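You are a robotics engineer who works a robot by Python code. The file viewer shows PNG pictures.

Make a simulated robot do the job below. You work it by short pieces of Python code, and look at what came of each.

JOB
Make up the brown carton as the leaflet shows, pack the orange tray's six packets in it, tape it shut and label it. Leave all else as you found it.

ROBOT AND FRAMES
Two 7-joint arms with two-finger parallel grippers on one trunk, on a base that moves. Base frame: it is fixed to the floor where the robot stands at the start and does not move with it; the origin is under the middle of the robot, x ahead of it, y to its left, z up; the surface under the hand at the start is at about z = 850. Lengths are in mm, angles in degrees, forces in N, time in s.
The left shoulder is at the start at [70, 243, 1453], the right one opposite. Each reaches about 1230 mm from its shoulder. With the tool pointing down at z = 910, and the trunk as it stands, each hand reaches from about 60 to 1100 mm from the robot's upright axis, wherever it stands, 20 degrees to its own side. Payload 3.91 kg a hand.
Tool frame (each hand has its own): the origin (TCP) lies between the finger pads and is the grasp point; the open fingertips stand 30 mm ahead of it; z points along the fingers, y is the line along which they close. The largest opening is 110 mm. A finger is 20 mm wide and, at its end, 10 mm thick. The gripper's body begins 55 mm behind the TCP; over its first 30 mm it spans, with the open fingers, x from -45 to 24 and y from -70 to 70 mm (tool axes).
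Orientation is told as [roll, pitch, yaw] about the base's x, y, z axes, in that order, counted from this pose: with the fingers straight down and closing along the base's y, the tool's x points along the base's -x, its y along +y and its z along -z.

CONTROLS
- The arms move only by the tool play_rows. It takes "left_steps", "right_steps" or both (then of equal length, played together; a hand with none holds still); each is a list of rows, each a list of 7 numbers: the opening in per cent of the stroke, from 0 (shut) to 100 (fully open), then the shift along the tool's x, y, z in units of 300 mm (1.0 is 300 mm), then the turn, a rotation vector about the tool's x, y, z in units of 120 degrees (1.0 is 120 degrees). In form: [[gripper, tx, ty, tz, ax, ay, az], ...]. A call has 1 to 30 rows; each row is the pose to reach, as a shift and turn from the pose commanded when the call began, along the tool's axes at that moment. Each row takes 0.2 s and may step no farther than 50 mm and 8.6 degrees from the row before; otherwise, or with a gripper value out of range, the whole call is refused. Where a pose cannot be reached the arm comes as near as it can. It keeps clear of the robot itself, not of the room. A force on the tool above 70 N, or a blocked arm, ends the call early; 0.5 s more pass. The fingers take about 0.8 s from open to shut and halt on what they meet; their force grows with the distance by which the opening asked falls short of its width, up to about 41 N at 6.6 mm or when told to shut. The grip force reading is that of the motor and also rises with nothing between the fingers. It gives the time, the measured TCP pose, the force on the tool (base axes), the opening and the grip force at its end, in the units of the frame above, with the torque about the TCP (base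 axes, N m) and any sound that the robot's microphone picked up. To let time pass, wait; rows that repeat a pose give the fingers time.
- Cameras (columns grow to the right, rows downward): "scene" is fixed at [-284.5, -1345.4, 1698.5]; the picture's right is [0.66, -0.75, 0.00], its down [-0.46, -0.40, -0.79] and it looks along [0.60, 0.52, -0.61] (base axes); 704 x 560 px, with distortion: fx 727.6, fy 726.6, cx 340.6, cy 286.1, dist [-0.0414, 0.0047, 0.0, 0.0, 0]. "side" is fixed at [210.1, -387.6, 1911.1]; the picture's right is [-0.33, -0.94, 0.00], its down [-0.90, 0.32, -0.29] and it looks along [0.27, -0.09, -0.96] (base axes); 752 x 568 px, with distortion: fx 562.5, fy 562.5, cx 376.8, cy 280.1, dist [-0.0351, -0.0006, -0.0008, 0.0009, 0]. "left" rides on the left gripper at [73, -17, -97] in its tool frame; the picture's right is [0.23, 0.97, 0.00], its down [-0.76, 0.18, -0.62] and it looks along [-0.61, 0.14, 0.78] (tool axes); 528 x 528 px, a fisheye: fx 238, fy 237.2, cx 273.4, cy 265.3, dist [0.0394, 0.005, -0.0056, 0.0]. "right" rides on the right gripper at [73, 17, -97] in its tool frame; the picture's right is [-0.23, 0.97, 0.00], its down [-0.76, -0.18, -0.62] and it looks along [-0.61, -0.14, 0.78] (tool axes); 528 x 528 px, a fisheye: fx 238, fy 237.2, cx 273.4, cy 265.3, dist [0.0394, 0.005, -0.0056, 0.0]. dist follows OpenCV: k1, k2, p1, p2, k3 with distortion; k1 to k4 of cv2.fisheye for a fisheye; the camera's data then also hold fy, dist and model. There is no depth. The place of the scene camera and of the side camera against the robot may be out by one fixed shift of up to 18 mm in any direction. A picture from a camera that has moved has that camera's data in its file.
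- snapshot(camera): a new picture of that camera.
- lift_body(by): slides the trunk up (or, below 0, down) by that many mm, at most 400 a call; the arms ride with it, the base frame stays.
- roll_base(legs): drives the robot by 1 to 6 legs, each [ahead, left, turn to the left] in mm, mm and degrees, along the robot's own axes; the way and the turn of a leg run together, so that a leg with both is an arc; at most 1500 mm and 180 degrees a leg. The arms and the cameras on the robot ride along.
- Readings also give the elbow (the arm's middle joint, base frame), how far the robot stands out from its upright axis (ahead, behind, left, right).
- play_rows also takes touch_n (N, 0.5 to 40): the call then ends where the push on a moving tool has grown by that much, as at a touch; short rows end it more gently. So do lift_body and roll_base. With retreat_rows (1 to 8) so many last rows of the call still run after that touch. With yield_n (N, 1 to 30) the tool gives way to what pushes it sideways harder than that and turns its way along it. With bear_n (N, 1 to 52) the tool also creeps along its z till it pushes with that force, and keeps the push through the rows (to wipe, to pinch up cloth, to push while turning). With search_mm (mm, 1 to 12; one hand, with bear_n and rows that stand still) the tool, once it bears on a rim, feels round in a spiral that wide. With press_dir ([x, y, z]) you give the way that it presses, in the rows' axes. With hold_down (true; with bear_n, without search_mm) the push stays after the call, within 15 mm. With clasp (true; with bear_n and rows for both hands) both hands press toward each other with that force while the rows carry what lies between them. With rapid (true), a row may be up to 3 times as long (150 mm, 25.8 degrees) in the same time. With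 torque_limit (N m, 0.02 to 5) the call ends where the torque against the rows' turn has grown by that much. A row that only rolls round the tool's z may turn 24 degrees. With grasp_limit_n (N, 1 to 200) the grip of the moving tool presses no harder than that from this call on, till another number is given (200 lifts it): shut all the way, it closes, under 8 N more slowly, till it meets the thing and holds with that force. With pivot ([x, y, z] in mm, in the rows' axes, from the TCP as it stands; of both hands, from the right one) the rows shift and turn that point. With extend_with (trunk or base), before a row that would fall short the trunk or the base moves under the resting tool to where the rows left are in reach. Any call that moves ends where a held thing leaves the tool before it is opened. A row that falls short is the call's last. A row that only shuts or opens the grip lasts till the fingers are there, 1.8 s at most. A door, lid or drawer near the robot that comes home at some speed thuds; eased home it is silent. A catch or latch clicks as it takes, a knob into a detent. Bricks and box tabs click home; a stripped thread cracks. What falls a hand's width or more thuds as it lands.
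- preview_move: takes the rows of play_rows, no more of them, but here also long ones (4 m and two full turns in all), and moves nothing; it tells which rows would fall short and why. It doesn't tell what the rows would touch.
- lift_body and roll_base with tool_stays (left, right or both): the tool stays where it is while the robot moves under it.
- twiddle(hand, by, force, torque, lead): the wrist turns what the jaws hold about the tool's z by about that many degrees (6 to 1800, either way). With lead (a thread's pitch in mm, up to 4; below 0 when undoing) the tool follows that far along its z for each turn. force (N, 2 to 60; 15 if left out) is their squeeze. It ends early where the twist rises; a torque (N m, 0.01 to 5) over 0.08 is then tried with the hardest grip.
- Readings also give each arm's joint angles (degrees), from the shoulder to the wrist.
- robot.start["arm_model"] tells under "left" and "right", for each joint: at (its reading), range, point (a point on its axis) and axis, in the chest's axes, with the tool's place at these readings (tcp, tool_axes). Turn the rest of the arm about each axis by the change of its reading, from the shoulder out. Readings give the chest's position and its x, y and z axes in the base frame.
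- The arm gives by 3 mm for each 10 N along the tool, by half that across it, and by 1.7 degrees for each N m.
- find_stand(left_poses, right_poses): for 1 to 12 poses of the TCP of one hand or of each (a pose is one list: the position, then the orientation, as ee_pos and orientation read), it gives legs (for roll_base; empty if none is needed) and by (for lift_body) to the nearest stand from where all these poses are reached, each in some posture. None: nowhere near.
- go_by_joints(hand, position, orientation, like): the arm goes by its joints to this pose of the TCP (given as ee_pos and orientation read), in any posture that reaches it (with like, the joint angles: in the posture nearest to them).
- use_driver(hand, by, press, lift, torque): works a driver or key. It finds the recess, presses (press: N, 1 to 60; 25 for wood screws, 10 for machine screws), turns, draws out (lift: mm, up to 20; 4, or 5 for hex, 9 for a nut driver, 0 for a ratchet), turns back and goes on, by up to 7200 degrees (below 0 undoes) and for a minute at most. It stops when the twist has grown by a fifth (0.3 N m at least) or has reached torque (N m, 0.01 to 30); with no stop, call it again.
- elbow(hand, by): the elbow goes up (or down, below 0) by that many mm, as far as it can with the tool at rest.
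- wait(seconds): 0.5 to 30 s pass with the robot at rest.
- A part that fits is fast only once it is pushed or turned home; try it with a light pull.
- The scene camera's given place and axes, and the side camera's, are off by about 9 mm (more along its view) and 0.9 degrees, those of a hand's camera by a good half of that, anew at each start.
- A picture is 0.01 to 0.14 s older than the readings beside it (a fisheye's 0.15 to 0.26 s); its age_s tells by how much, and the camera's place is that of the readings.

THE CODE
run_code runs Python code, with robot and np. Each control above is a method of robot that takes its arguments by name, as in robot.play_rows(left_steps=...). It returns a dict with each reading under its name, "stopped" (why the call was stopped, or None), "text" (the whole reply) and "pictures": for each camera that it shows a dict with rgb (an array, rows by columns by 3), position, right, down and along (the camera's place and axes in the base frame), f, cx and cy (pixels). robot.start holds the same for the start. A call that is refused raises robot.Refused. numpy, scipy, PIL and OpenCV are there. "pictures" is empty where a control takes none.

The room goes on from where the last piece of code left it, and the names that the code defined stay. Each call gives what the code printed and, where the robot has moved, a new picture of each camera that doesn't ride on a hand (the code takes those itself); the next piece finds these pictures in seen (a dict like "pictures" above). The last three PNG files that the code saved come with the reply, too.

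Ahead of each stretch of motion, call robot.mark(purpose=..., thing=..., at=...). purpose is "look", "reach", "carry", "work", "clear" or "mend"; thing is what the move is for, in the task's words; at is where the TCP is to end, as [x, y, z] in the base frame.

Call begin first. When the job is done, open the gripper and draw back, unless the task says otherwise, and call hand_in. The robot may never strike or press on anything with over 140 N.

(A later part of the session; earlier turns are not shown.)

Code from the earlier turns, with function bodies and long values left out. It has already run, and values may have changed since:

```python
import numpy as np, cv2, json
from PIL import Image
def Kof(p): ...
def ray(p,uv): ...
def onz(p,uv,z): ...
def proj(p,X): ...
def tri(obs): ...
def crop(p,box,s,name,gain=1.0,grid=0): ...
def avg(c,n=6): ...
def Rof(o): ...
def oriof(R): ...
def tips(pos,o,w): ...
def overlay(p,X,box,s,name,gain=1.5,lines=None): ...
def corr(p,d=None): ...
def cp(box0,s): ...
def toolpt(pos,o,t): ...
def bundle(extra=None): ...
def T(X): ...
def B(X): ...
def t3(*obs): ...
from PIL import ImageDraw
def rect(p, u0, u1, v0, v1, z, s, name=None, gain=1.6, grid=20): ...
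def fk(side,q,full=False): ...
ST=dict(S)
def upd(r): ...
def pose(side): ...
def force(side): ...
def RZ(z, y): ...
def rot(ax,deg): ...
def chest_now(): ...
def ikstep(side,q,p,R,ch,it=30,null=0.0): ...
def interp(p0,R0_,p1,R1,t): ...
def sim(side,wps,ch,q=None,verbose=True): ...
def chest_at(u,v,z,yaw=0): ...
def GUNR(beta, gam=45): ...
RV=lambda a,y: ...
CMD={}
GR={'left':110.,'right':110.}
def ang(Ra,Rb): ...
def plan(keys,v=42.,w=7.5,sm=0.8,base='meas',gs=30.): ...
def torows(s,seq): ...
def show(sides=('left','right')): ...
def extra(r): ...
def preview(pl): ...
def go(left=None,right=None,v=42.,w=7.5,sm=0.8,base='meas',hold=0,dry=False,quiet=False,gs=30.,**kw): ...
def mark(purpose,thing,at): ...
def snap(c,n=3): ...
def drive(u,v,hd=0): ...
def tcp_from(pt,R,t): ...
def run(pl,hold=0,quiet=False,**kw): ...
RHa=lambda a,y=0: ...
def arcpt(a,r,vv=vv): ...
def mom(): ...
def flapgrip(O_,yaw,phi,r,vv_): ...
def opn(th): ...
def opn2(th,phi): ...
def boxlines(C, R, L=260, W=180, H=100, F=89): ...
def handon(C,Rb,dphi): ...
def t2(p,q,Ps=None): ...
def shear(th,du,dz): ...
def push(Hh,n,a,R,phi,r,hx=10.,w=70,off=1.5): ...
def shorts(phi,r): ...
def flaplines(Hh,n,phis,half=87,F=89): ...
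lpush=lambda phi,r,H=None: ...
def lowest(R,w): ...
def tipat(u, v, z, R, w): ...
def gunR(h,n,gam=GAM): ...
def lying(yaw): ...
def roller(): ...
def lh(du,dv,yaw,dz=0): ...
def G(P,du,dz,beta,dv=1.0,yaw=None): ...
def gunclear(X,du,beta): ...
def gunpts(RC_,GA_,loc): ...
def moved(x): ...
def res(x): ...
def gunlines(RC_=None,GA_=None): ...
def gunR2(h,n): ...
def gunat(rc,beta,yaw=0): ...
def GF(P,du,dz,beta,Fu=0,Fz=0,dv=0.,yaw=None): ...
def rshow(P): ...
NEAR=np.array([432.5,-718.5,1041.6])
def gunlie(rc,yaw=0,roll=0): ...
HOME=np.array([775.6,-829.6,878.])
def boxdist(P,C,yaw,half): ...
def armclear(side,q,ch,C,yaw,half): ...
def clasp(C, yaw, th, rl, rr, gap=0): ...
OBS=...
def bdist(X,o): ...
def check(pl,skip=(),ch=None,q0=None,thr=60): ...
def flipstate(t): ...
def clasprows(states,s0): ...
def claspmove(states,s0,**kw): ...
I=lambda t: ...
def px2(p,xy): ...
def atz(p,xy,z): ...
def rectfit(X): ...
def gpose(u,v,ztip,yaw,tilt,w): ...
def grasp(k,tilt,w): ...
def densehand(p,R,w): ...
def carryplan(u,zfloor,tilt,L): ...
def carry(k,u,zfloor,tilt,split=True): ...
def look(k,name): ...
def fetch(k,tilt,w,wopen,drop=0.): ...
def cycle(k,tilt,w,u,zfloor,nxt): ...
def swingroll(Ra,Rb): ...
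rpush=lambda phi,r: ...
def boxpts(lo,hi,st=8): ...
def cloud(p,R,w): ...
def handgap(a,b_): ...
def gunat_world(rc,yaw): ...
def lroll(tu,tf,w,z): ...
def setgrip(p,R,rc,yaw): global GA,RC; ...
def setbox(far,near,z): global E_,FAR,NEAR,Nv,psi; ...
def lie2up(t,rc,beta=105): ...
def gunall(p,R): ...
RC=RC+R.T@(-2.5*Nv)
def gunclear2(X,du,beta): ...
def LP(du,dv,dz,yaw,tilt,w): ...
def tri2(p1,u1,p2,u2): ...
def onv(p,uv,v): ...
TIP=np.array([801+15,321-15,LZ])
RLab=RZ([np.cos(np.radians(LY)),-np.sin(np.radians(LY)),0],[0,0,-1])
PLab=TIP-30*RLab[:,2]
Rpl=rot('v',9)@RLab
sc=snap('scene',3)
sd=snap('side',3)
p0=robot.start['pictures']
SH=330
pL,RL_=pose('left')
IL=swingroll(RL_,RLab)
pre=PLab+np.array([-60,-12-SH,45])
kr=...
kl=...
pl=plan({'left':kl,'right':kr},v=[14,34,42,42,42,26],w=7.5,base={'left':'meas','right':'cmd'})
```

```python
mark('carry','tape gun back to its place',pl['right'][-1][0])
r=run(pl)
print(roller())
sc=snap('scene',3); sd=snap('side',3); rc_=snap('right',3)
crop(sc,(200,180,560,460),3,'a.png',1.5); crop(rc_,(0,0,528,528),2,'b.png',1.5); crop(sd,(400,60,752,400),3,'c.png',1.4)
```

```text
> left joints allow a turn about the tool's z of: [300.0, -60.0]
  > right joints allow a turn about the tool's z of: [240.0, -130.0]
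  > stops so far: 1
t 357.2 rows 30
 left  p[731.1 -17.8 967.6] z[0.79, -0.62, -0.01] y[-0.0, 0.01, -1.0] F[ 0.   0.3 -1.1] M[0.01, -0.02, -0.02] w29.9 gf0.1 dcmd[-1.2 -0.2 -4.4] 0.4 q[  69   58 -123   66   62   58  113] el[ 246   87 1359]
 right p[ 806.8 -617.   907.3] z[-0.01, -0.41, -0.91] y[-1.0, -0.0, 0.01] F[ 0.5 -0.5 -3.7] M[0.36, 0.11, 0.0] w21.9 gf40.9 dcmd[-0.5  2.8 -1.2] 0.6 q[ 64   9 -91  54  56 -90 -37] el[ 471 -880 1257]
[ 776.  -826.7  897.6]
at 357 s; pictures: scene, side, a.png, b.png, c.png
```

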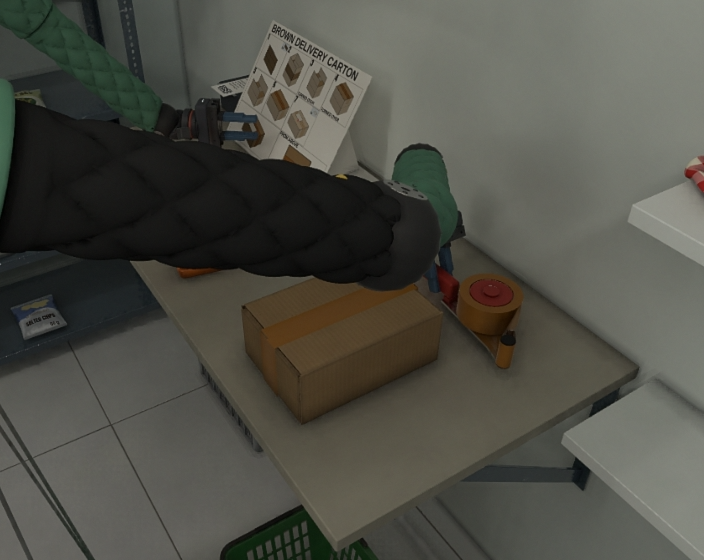

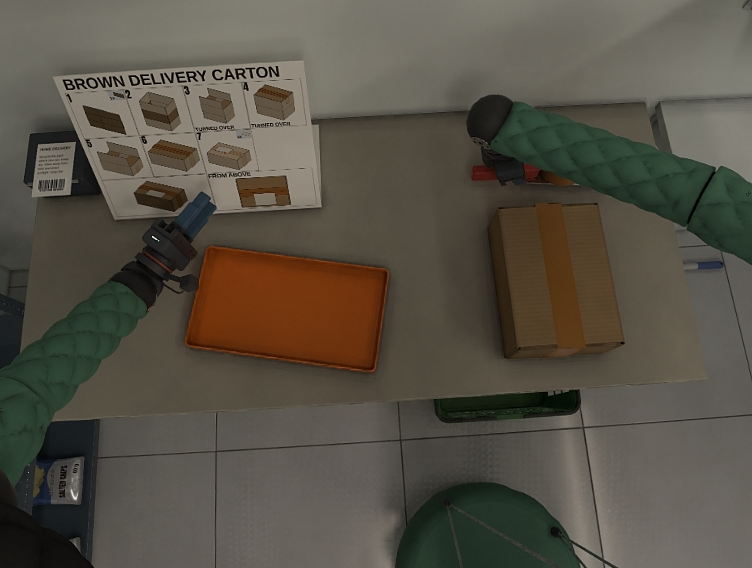

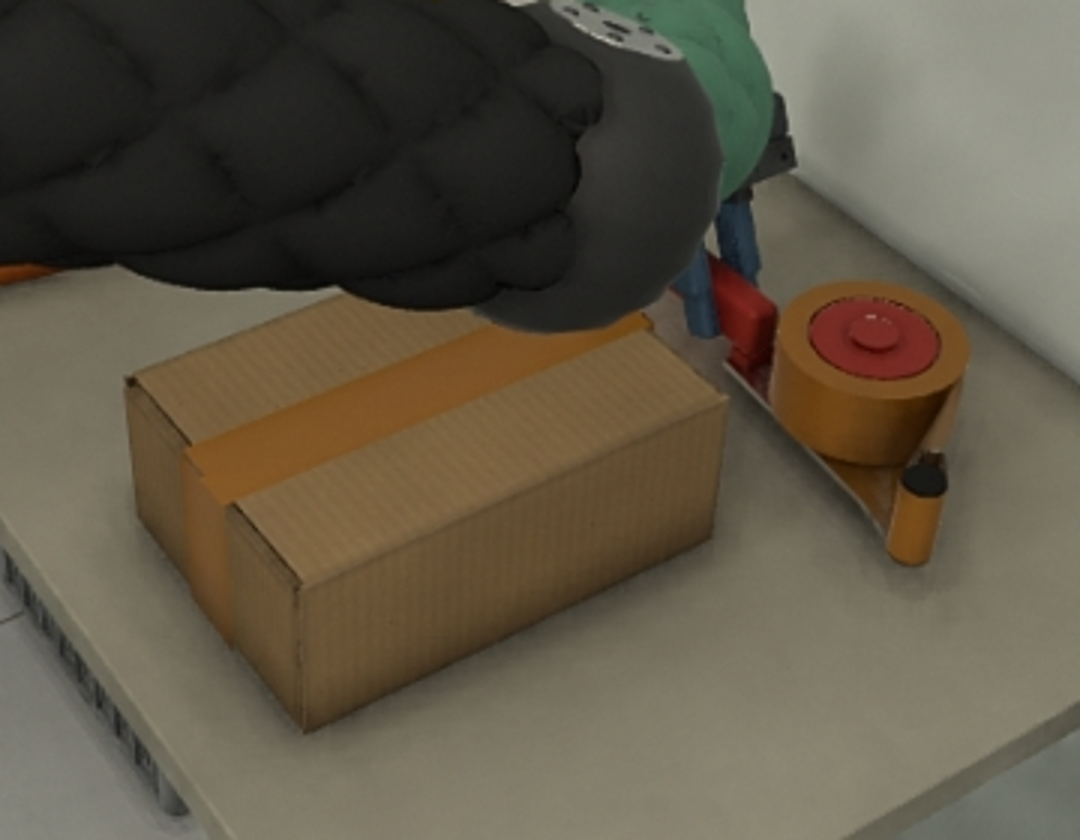

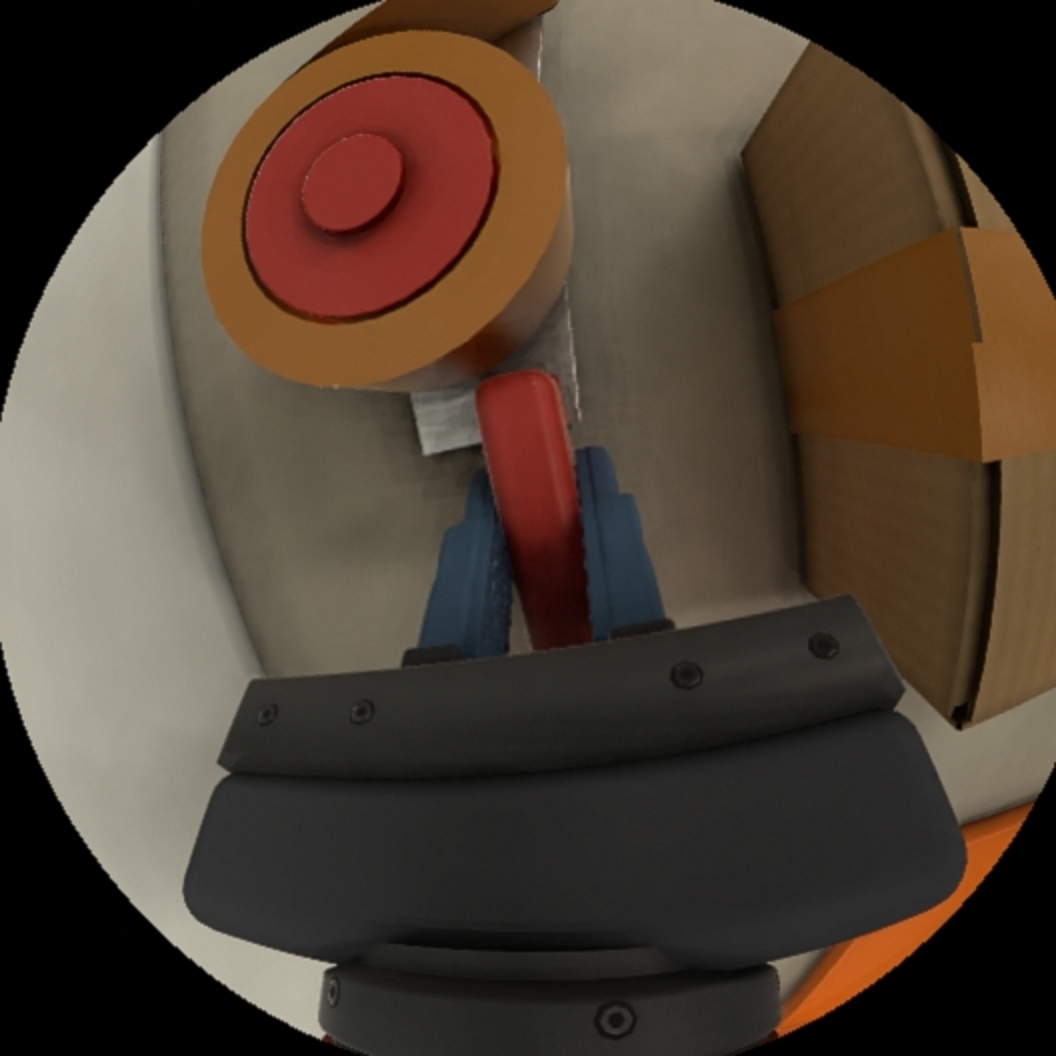

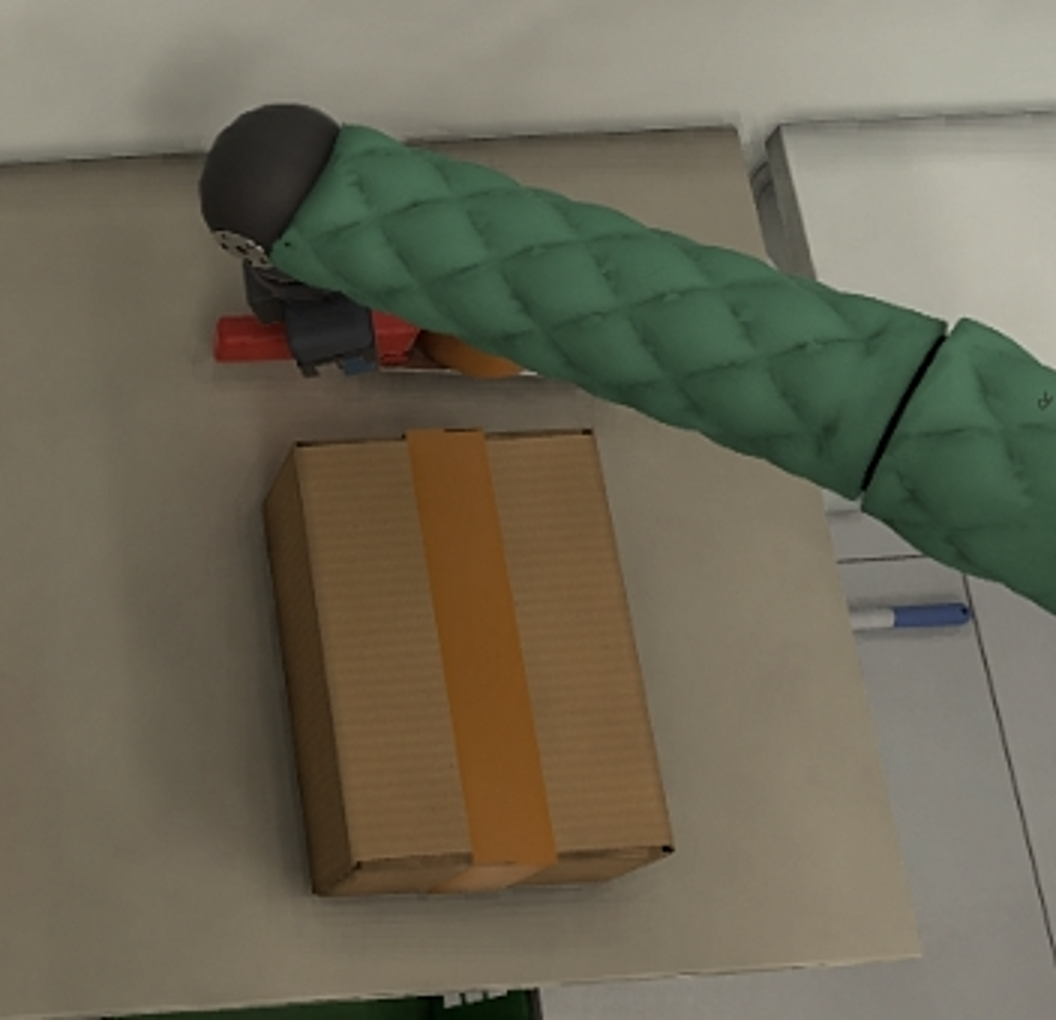

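```python
rc_=snap('right',8); sc=snap('scene',8)
crop(rc_,(360,80,528,260),6,'a.png',2.2)
crop(sc,(235,295,315,425),8,'b.png',2.0)
def wallview(p,u,v0,v1,z0,z1,s,name,gain):
    vs=np.arange(v1,v0,-1/s); zs=np.arange(z1,z0,-1/s)
    Z,V=np.meshgrid(zs,vs,indexing='ij')
    X=B(np.stack([np.full(Z.size,u),V.ravel(),Z.ravel()],1))
    uv=proj(p,X).astype(np.float32).reshape(Z.shape+(2,))
    a=cv2.remap(np.clip(p['rgb']*float(gain),0,255).astype(np.uint8),uv[...,0],uv[...,1],cv2.INTER_CUBIC)
    im=Image.fromarray(a); d=ImageDraw.Draw(im)
    for z in range(int(np.ceil(z0/10))*10,int(z1),10): d.text((2,(z1-z)*s-5),str(z),fill=(255,255,0))
    for v in range(int(np.ceil(v0/20))*20,int(v1),20): d.text(((v1-v)*s-10,2),str(v),fill=(255,255,0))
    if name: im.save(name)
    return im
a=wallview(rc_,707,-720,-590,840,965,5,None,2.5); b=wallview(sc,446.5,-720,-590,840,965,5,None,2.2)
im=Image.new('RGB',(a.width*2,a.height)); im.paste(a,(0,0)); im.paste(b,(a.width,0)); im.save('c.png')
```

```text
at 357 s; pictures: a.png, b.png, c.png
```

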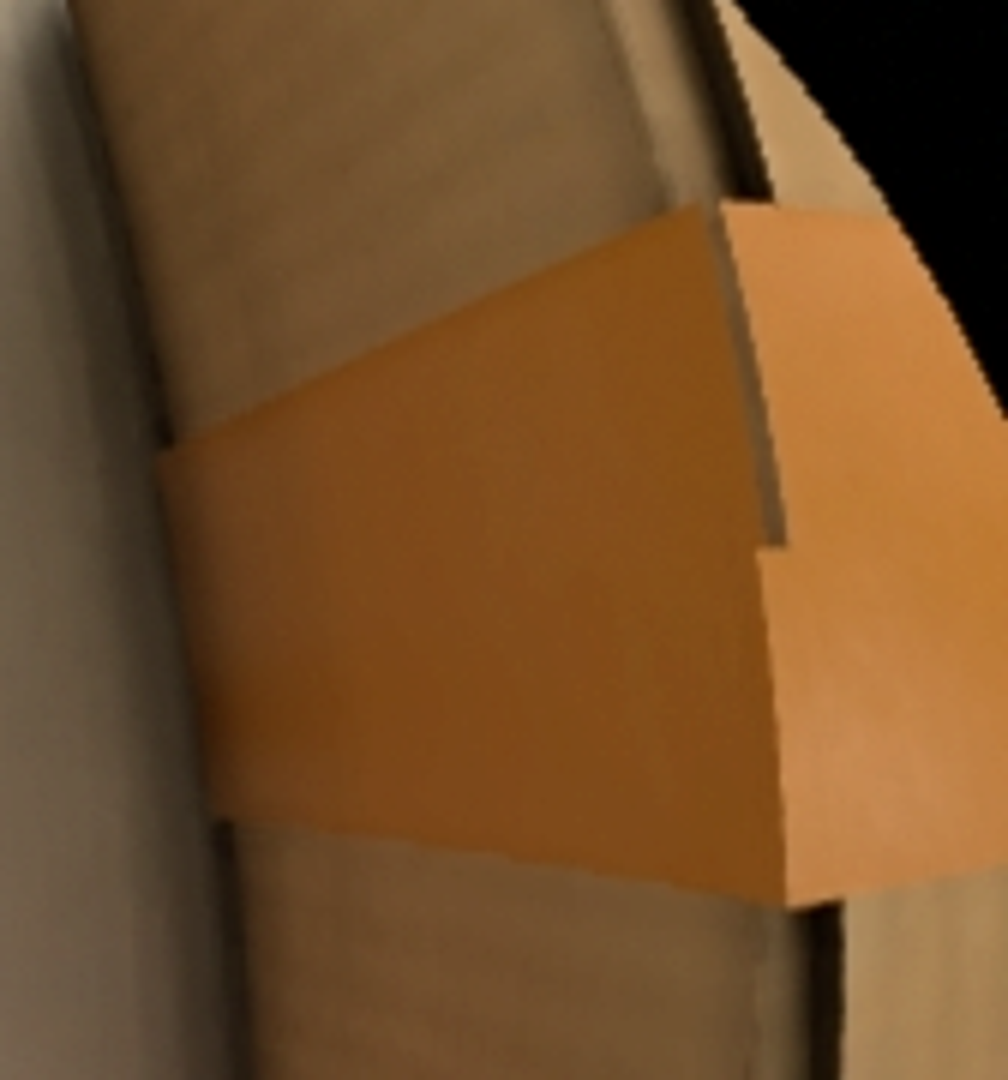

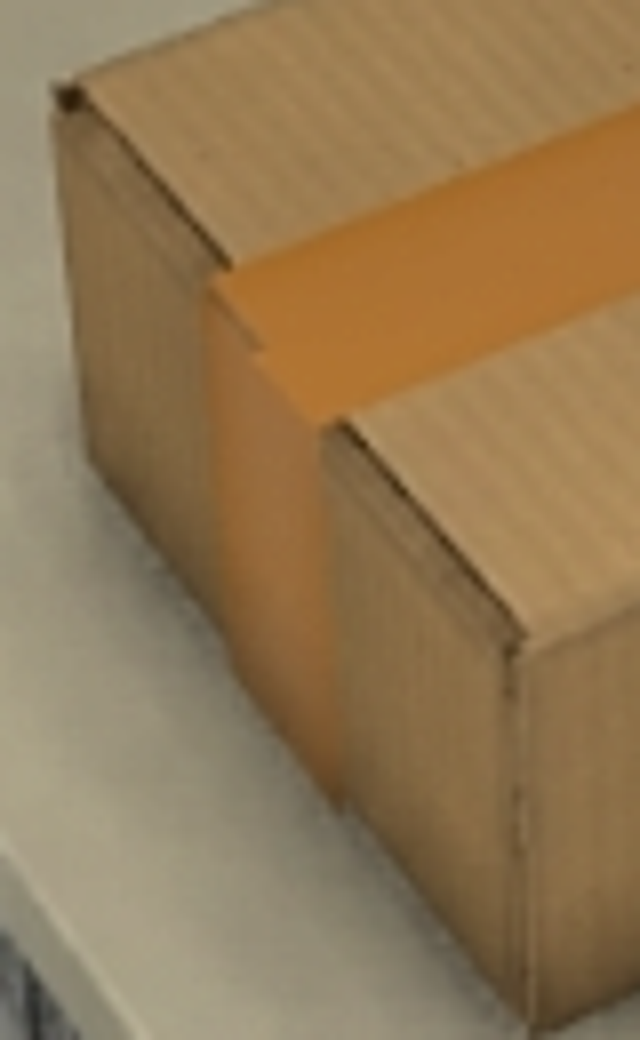

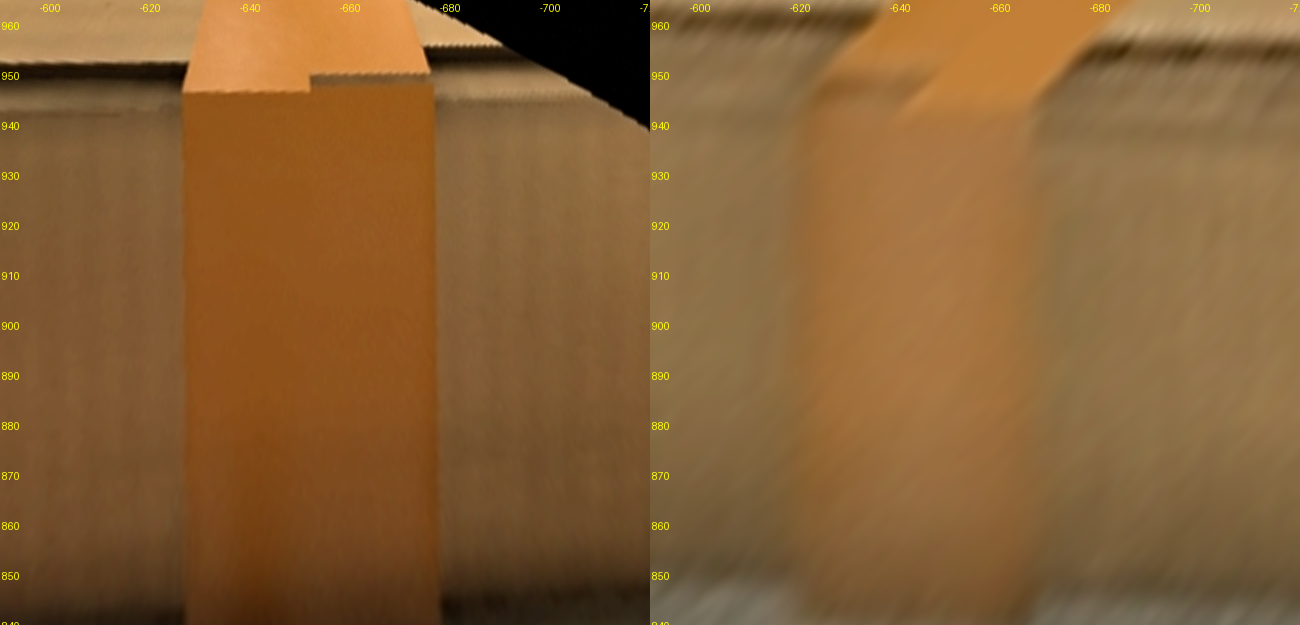

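```python
k=gunlie(HOME+[1,-2,-3],0,0)
mark('carry','tape gun back to its place',k[0])
r=go(right=[k],v=6,sm=0,base='cmd',touch_n=3)
print(roller()); print(r['text'][:600])
```

```text
> right joints allow a turn about the tool's z of: [240.0, -130.0]
  > stops so far: 1
  > stopped in row 5 (right hand): the force on the tool changed by as much as was asked; the commanded pose now lies on the row's line, as far along as the tool got
STOPPED: stopped in row 5 (right hand): the force on the tool changed by as much as was asked; the commanded pose now lies on the row's line, as far along as the tool got
t 358.9 rows 5
 right p[ 808.  -619.4  889.3] z[-0.01, -0.42, -0.91] y[-1.0, 0.0, 0.01] F[-1.  -0.1 -2.8] M[0.35, 0.07, 0.02] w21.9 gf41.3 dcmd[-0.2 -0.2 -0.8] 0.0 q[ 63   8 -91  52  55 -89 -38] el[ 465 -874 1249]
[ 776.8 -829.1  880.7]
t: 358.9
left_ee_pos: [699.3, -212.4, 968.8]
left_orientation: [-89.6, -0.1, 36.4]
left_ft_force: [0.0, -0.2, -0.5]
left_moment: [-0.01, -0.01, -0.01]
left_grip_width: 29.9
left_gripper_force: 0.1
left_joint angles: [68.9, 57.9, -122.8, 66.3, 61.6, 57.9, 113.3]
left_elbow: [259.9, 15.9, 1364.8]
right_ee_pos: [613.1, -812.8, 889.3]
right_orientation: [0.4, 24.8, 74.6]
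right_ft_force: [-1.0, 0.2, -2.8]
right_moment: [0.36, -0.03, 0.02]
right_grip_width: 21.9
right_gripper_force: 41.3
right_joint angles: [63.3, 8.0, -91.2, 52.2, 55.2, -89.3, -38.0]
right_elbow: [214.4, -966.7, 1248.8]
right joint
at 359 s; pictures: scene, side
```

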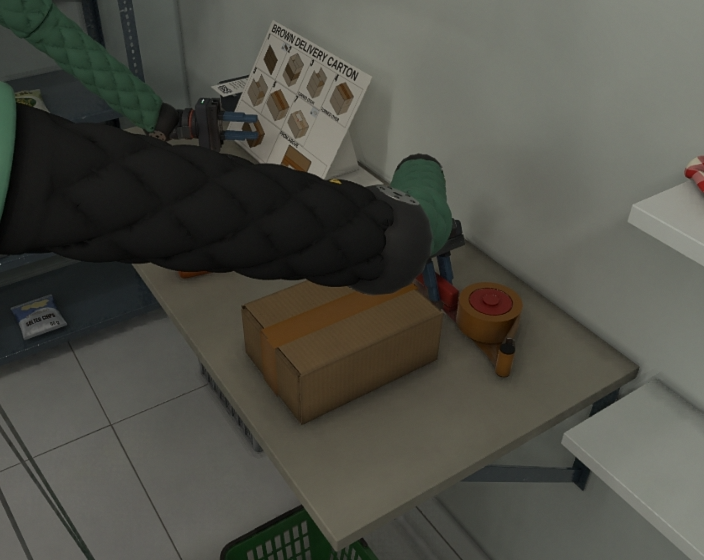

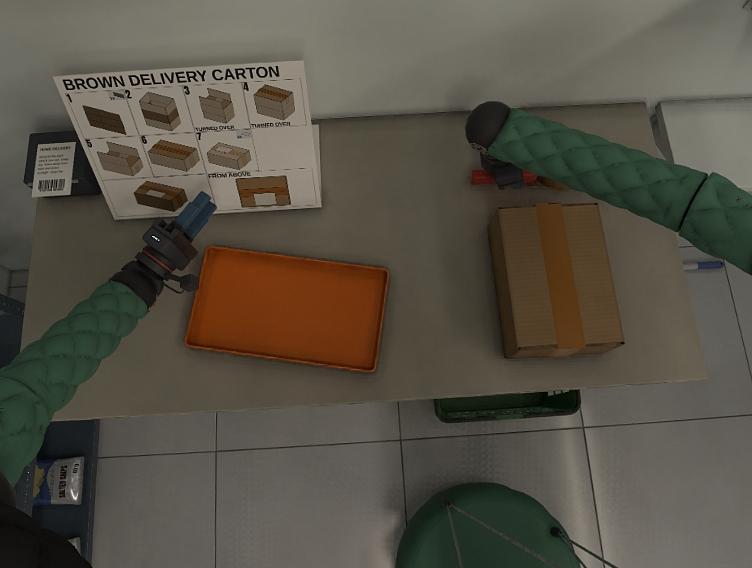

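```python
pR,RR=pose('right')
RV=np.array([[0,-1,0],[-1,0,0],[0,0,-1.]]).T
print(RV, np.linalg.det(RV))
GR['right']=24
WAITR=np.array([640,-620,1060.])
k=[(pR+[0,0,-2.5],RR,30),(pR+[0,0,-2.5],RR,54),(pR+[0,12,55],RR,54),(pR+[-30,10,140],swingroll(RR,RV)(.4),40),(WAITR,RV,4)]
pl=plan({'right':k},v=[4,10,30,42,42],w=7.5,gs=20,sm=.6)
o=check(pl); print(preview(pl)['text'])
for q in pl['right']: print(q[0].round(0),round(q[2]))
```

```text
[[ 0. -1.  0.]
 [-1.  0.  0.]
 [ 0.  0. -1.]] 1.0
right rows 12 ikerr 0 q [ 61  30 -79  99  65 -90 -23] elbow [  417. -1068.  1269.] {'table/hand': (5, 1), 'box/hand': (30, 0)}
preview 12 rows: every row is in reach
every row is in reach
[ 808. -619.  888.] 25
[ 808. -619.  887.] 38
[ 808. -618.  894.] 54
[ 808. -613.  916.] 54
[ 805. -609.  945.] 54
[ 796. -608.  979.] 48
[ 781. -609. 1013.] 42
[ 755. -611. 1033.] 34
[ 718. -614. 1043.] 24
[ 681. -617. 1051.] 15
[ 650. -619. 1058.] 5
[ 640. -620. 1060.] 4
at 359 s; pictures: scene, side
```

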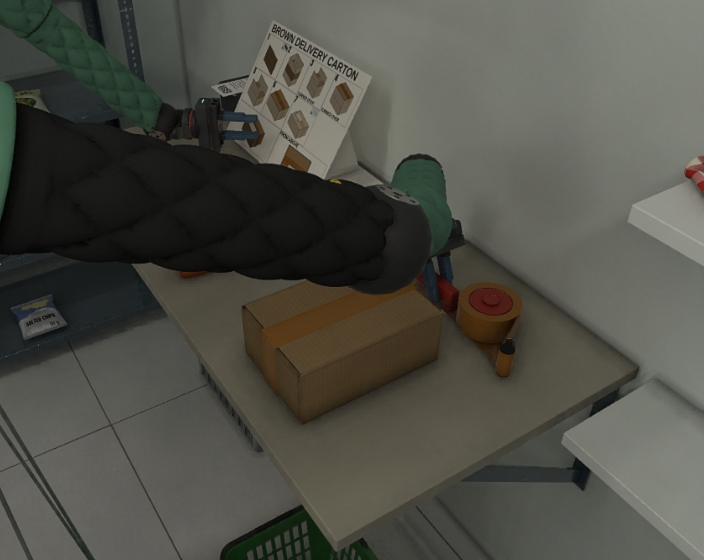

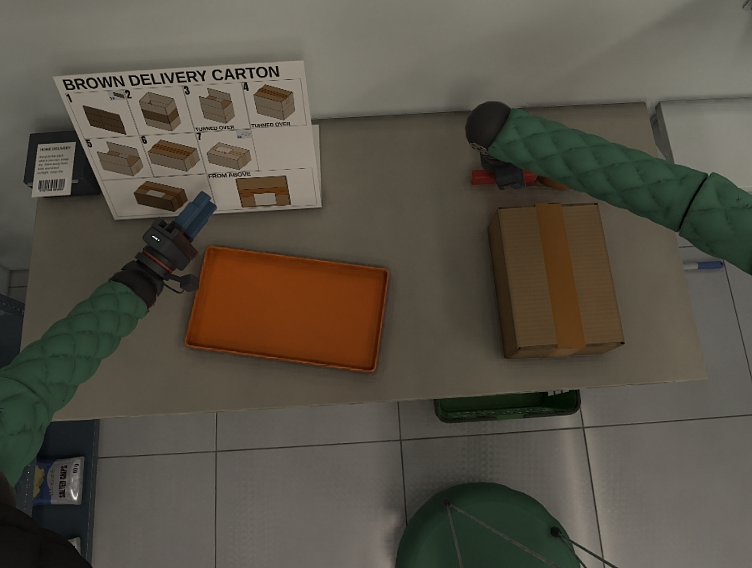

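```python
mark('clear','tape gun',WAITR)
GR['right']=0
p1=pR+[0,0,-2.5]
r=run({'right':[(p1,RR,0),(p1,RR,52)]})
if not r['stopped'] and ST['right_grip_width']>40:
    k=[(pR+[0,12,55],RR,54),(pR+[-30,10,140],swingroll(RR,RV)(.4),40),(WAITR,RV,4)]
    r=go(right=k,v=[30,42,42],w=7.5,gs=20,sm=.6,base='cmd')
sc=snap('scene',3); sd=snap('side',3); rc_=snap('right',3)
crop(sd,(400,60,752,400),3,'a.png',1.4); crop(p0['side'],(400,60,752,400),3,'b.png',1.4); crop(rc_,(0,0,528,528),2,'c.png',1.5)
```

```text
> right joints allow a turn about the tool's z of: [240.0, -130.0]
  > stops so far: 1
t 359.8 rows 2
 right p[ 809.2 -617.6  886.9] z[0.0, -0.42, -0.91] y[-1.0, -0.01, 0.0] F[0.4 0.1 0.3] M[-0.01, -0.0, 0.01] w51.4 gf0.0 dcmd[1.2 1.8 0.1] 0.6 q[ 63   8 -91  52  55 -89 -38] el[ 466 -870 1249]
  > right joints allow a turn about the tool's z of: [210.0, -150.0]
  > stops so far: 1
t 363.0 rows 10
 right p[ 637.7 -621.9 1057.9] z[-0.0, 0.0, -1.0] y[-1.0, -0.01, 0.0] F[-0.1  0.1  0.2] M[-0.01, -0.0, 0.02] w5.3 gf0.0 dcmd[-2.3 -1.9 -2.1] 0.4 q[ 60  30 -78 101  64 -90 -22] el[  412 -1080  1264]
at 363 s; pictures: scene, side, a.png, b.png, c.png
```

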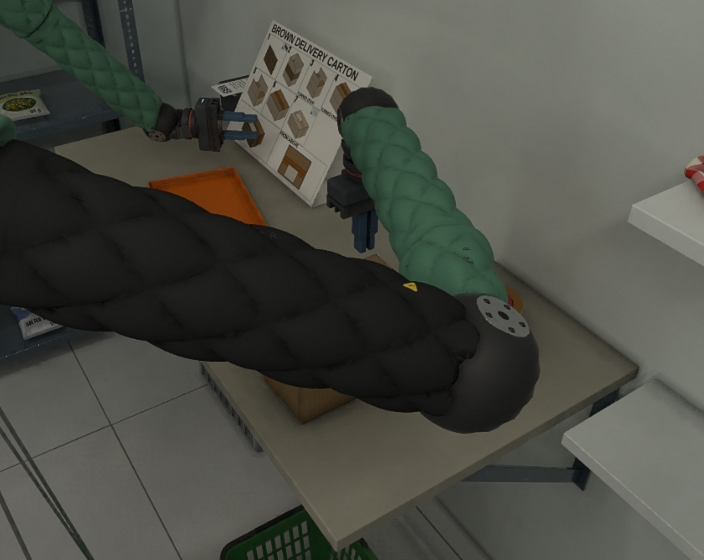

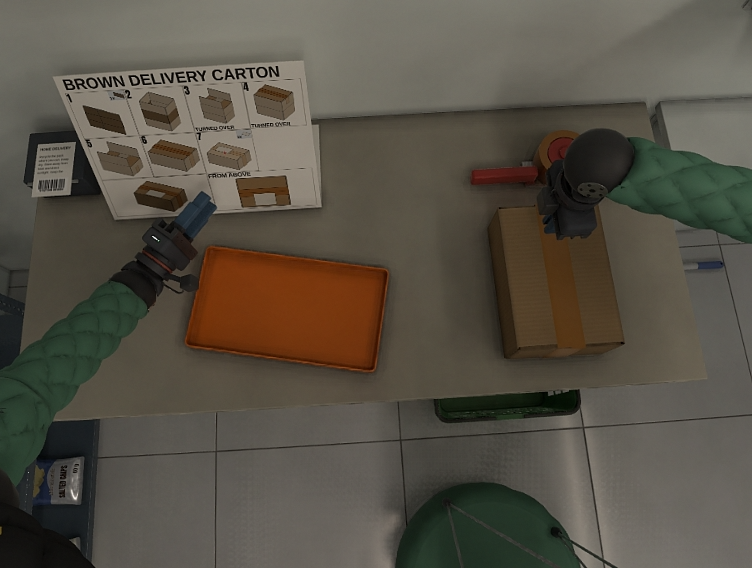

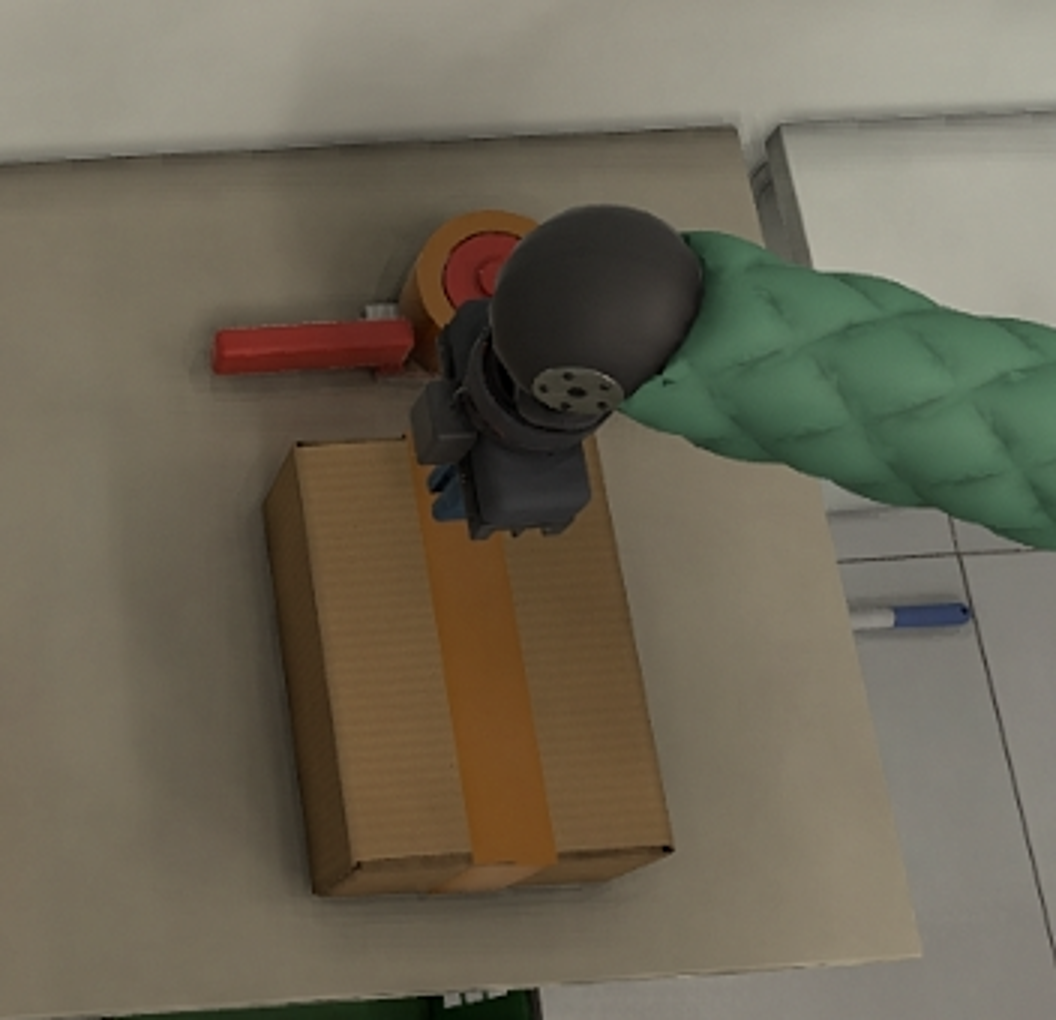

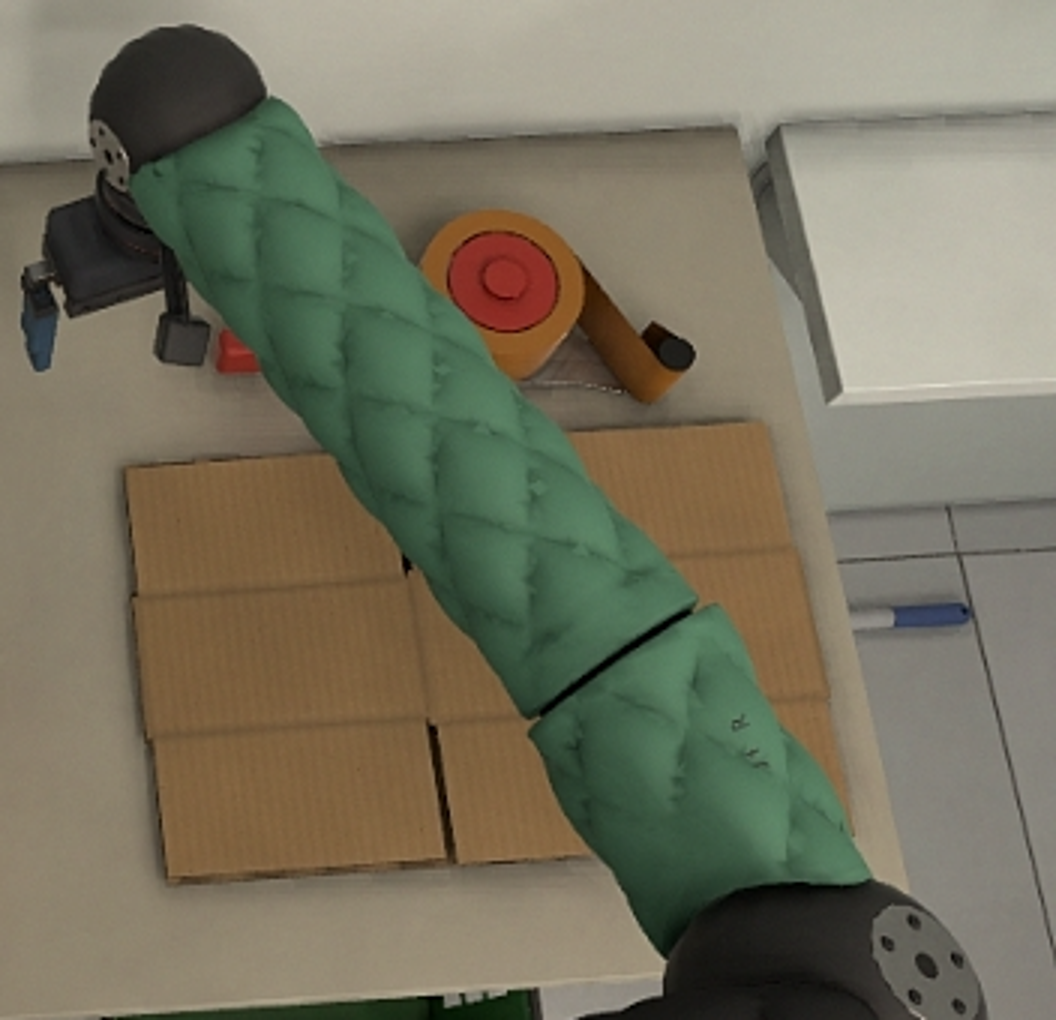

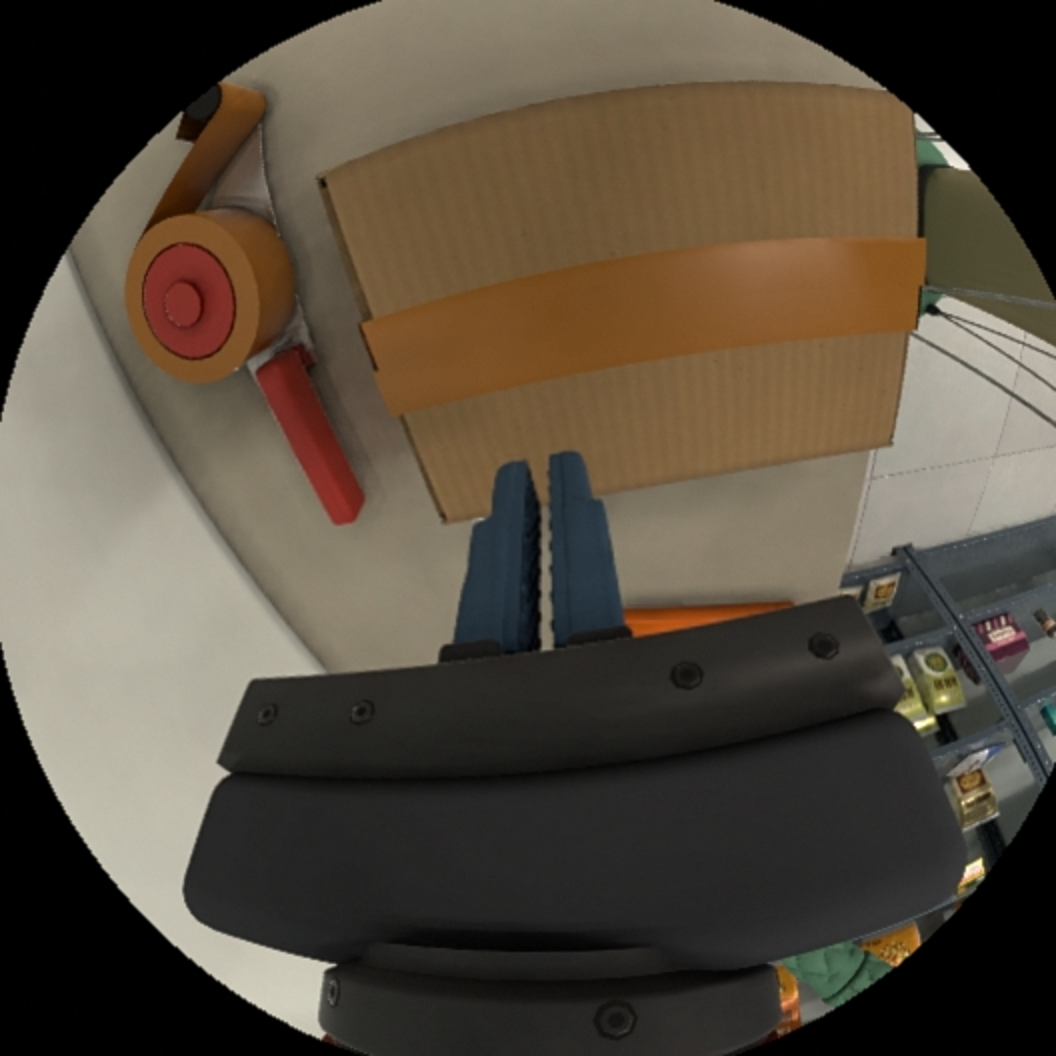

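```python
lc=snap('left',8); sd=snap('side',8); sc=snap('scene',8)
crop(lc,(0,0,528,528),2,'a.png',1.3)
crop(sd,(100,120,330,230),5,'b.png',1.3)
crop(sc,(230,70,370,215),7,'c.png',1.3)
```

```text
at 363 s; pictures: a.png, b.png, c.png
```

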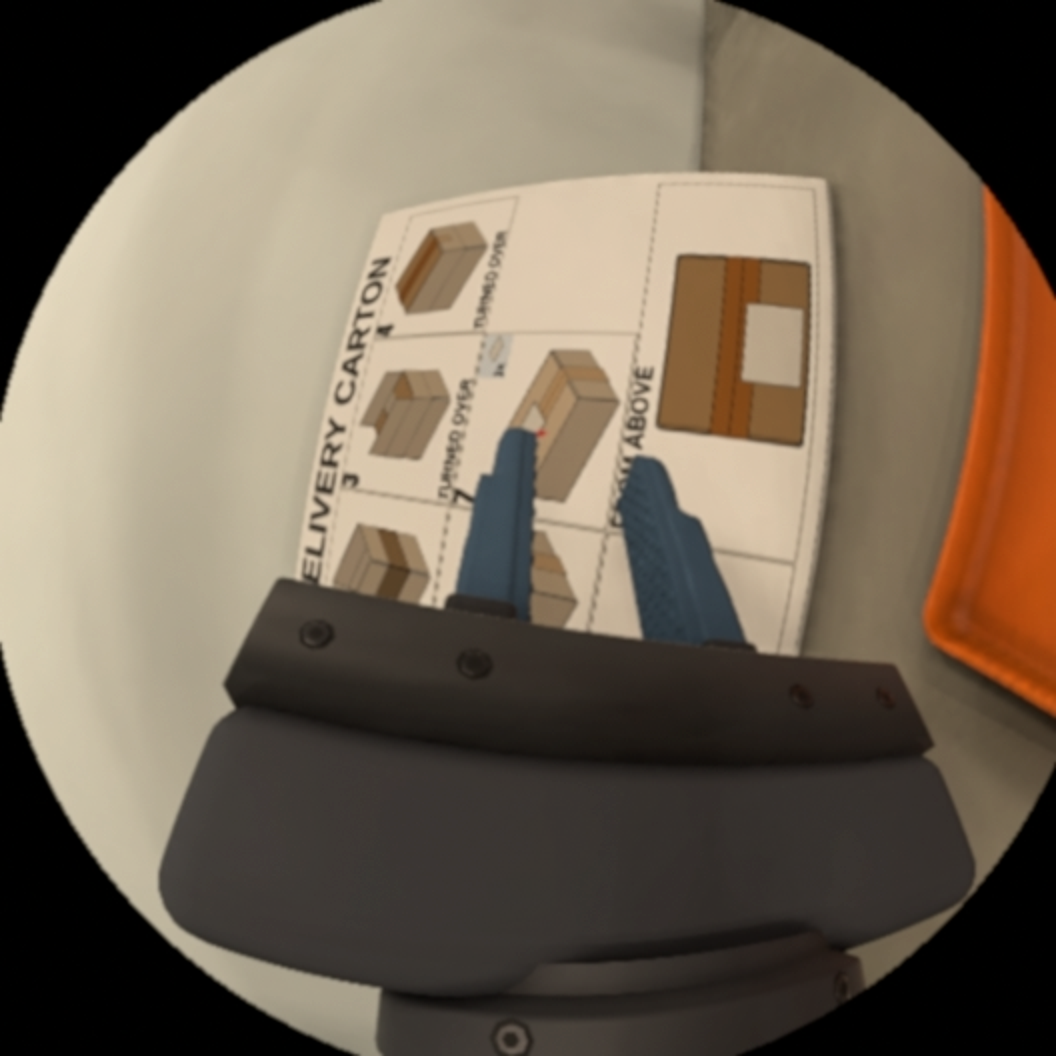

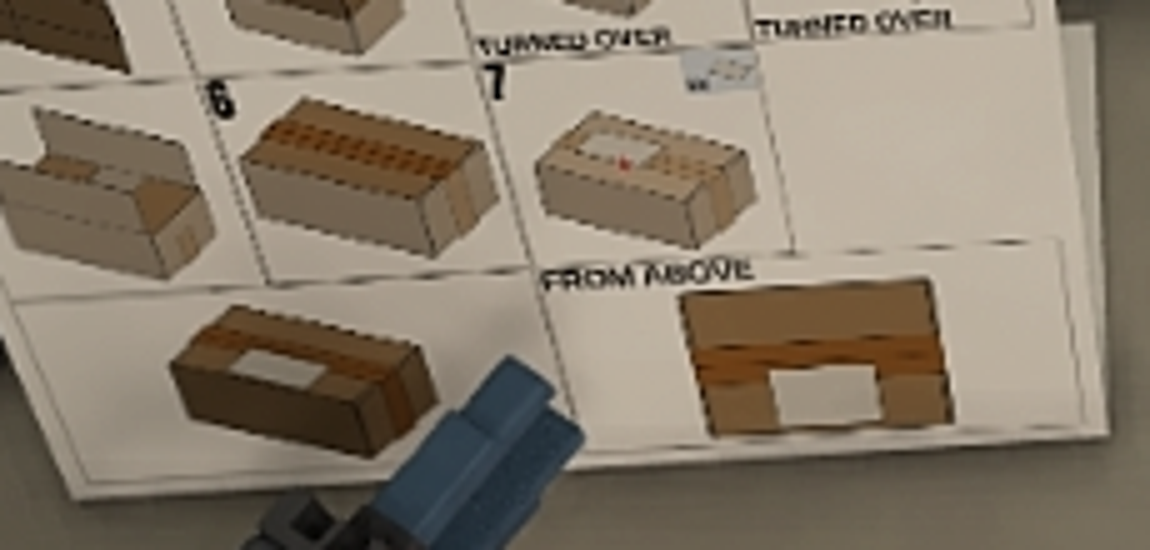

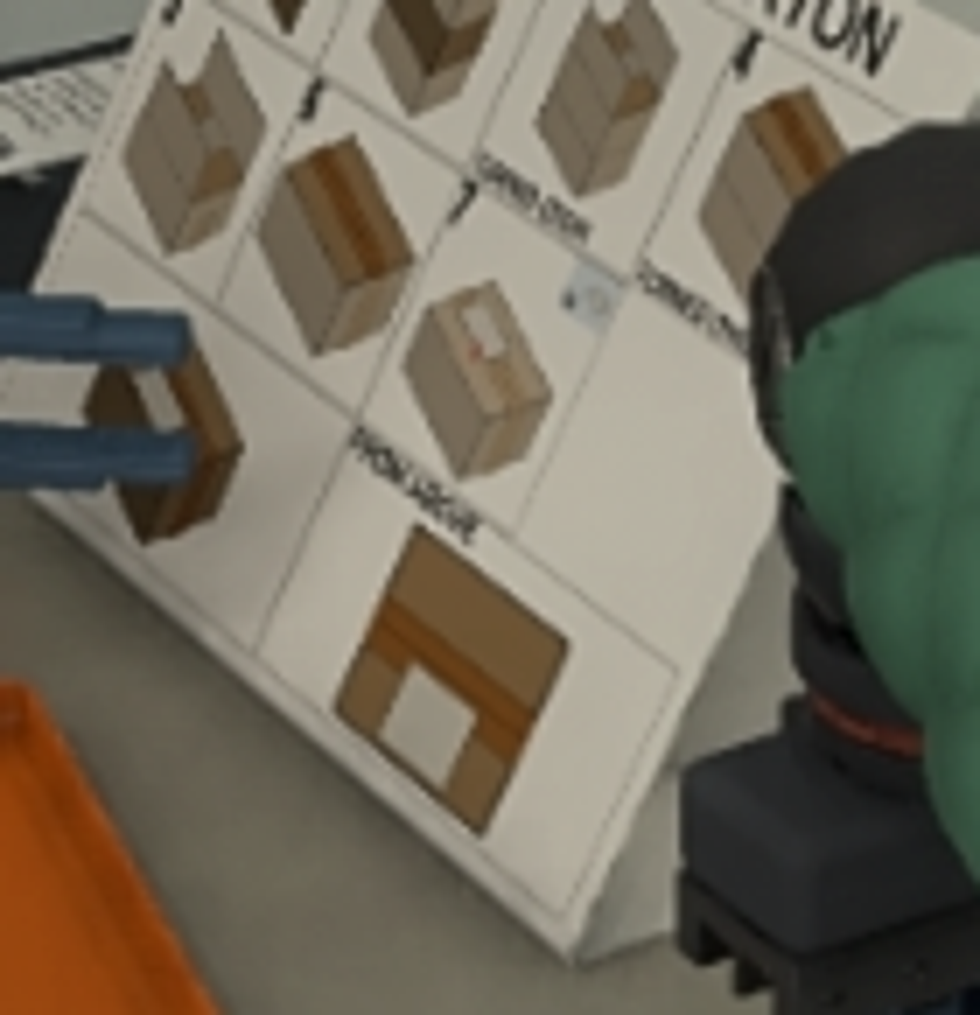

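```python
mark('reach','label',pose('left')[0]+[-7,330,0])
r=upd(robot.roll_base(legs=[[5,330,0]],tool_stays='right'))
print(r['stopped']); extra(r)
for s in('left','right'): CMD[s]=pose(s)
show(('left','right')); print(ST['robot x, y, heading'],T([ST['robot x, y, heading'][0],ST['robot x, y, heading'][1],0]),ST['stands out'])
lc=snap('left',8); sd=snap('side',5); sc=snap('scene',5)
crop(lc,(0,0,528,528),2,'a.png',1.3,20)
```

```text
None
  > stops so far: 1
 left  p[711.5 326.6 969.2] z[0.8, -0.6, -0.01] y[-0.0, 0.01, -1.0] F[-0.2 -0.1  0.7] M[0.01, 0.01, 0.01] w29.9 gf0.0 dcmd[0. 0. 0.] 0.0 q[  69   58 -123   65   62   58  114] el[ 231  421 1358]
 right p[ 640.8 -607.8 1058.4] z[0.01, 0.01, -1.0] y[-1.0, -0.03, -0.01] F[-0.5 -1.  -0.4] M[0.05, 0.0, -0.02] w5.3 gf0.0 dcmd[0. 0. 0.] 0.0 q[ 58  59 -75 104  71 -81 -44] el[ 267 -948 1336]
[-171.5, -239.9, -13.1] [-101.2 -277.     0. ] [866.0, 270.0, 778.0, 776.0]
at 370 s; pictures: scene, side, a.png
```

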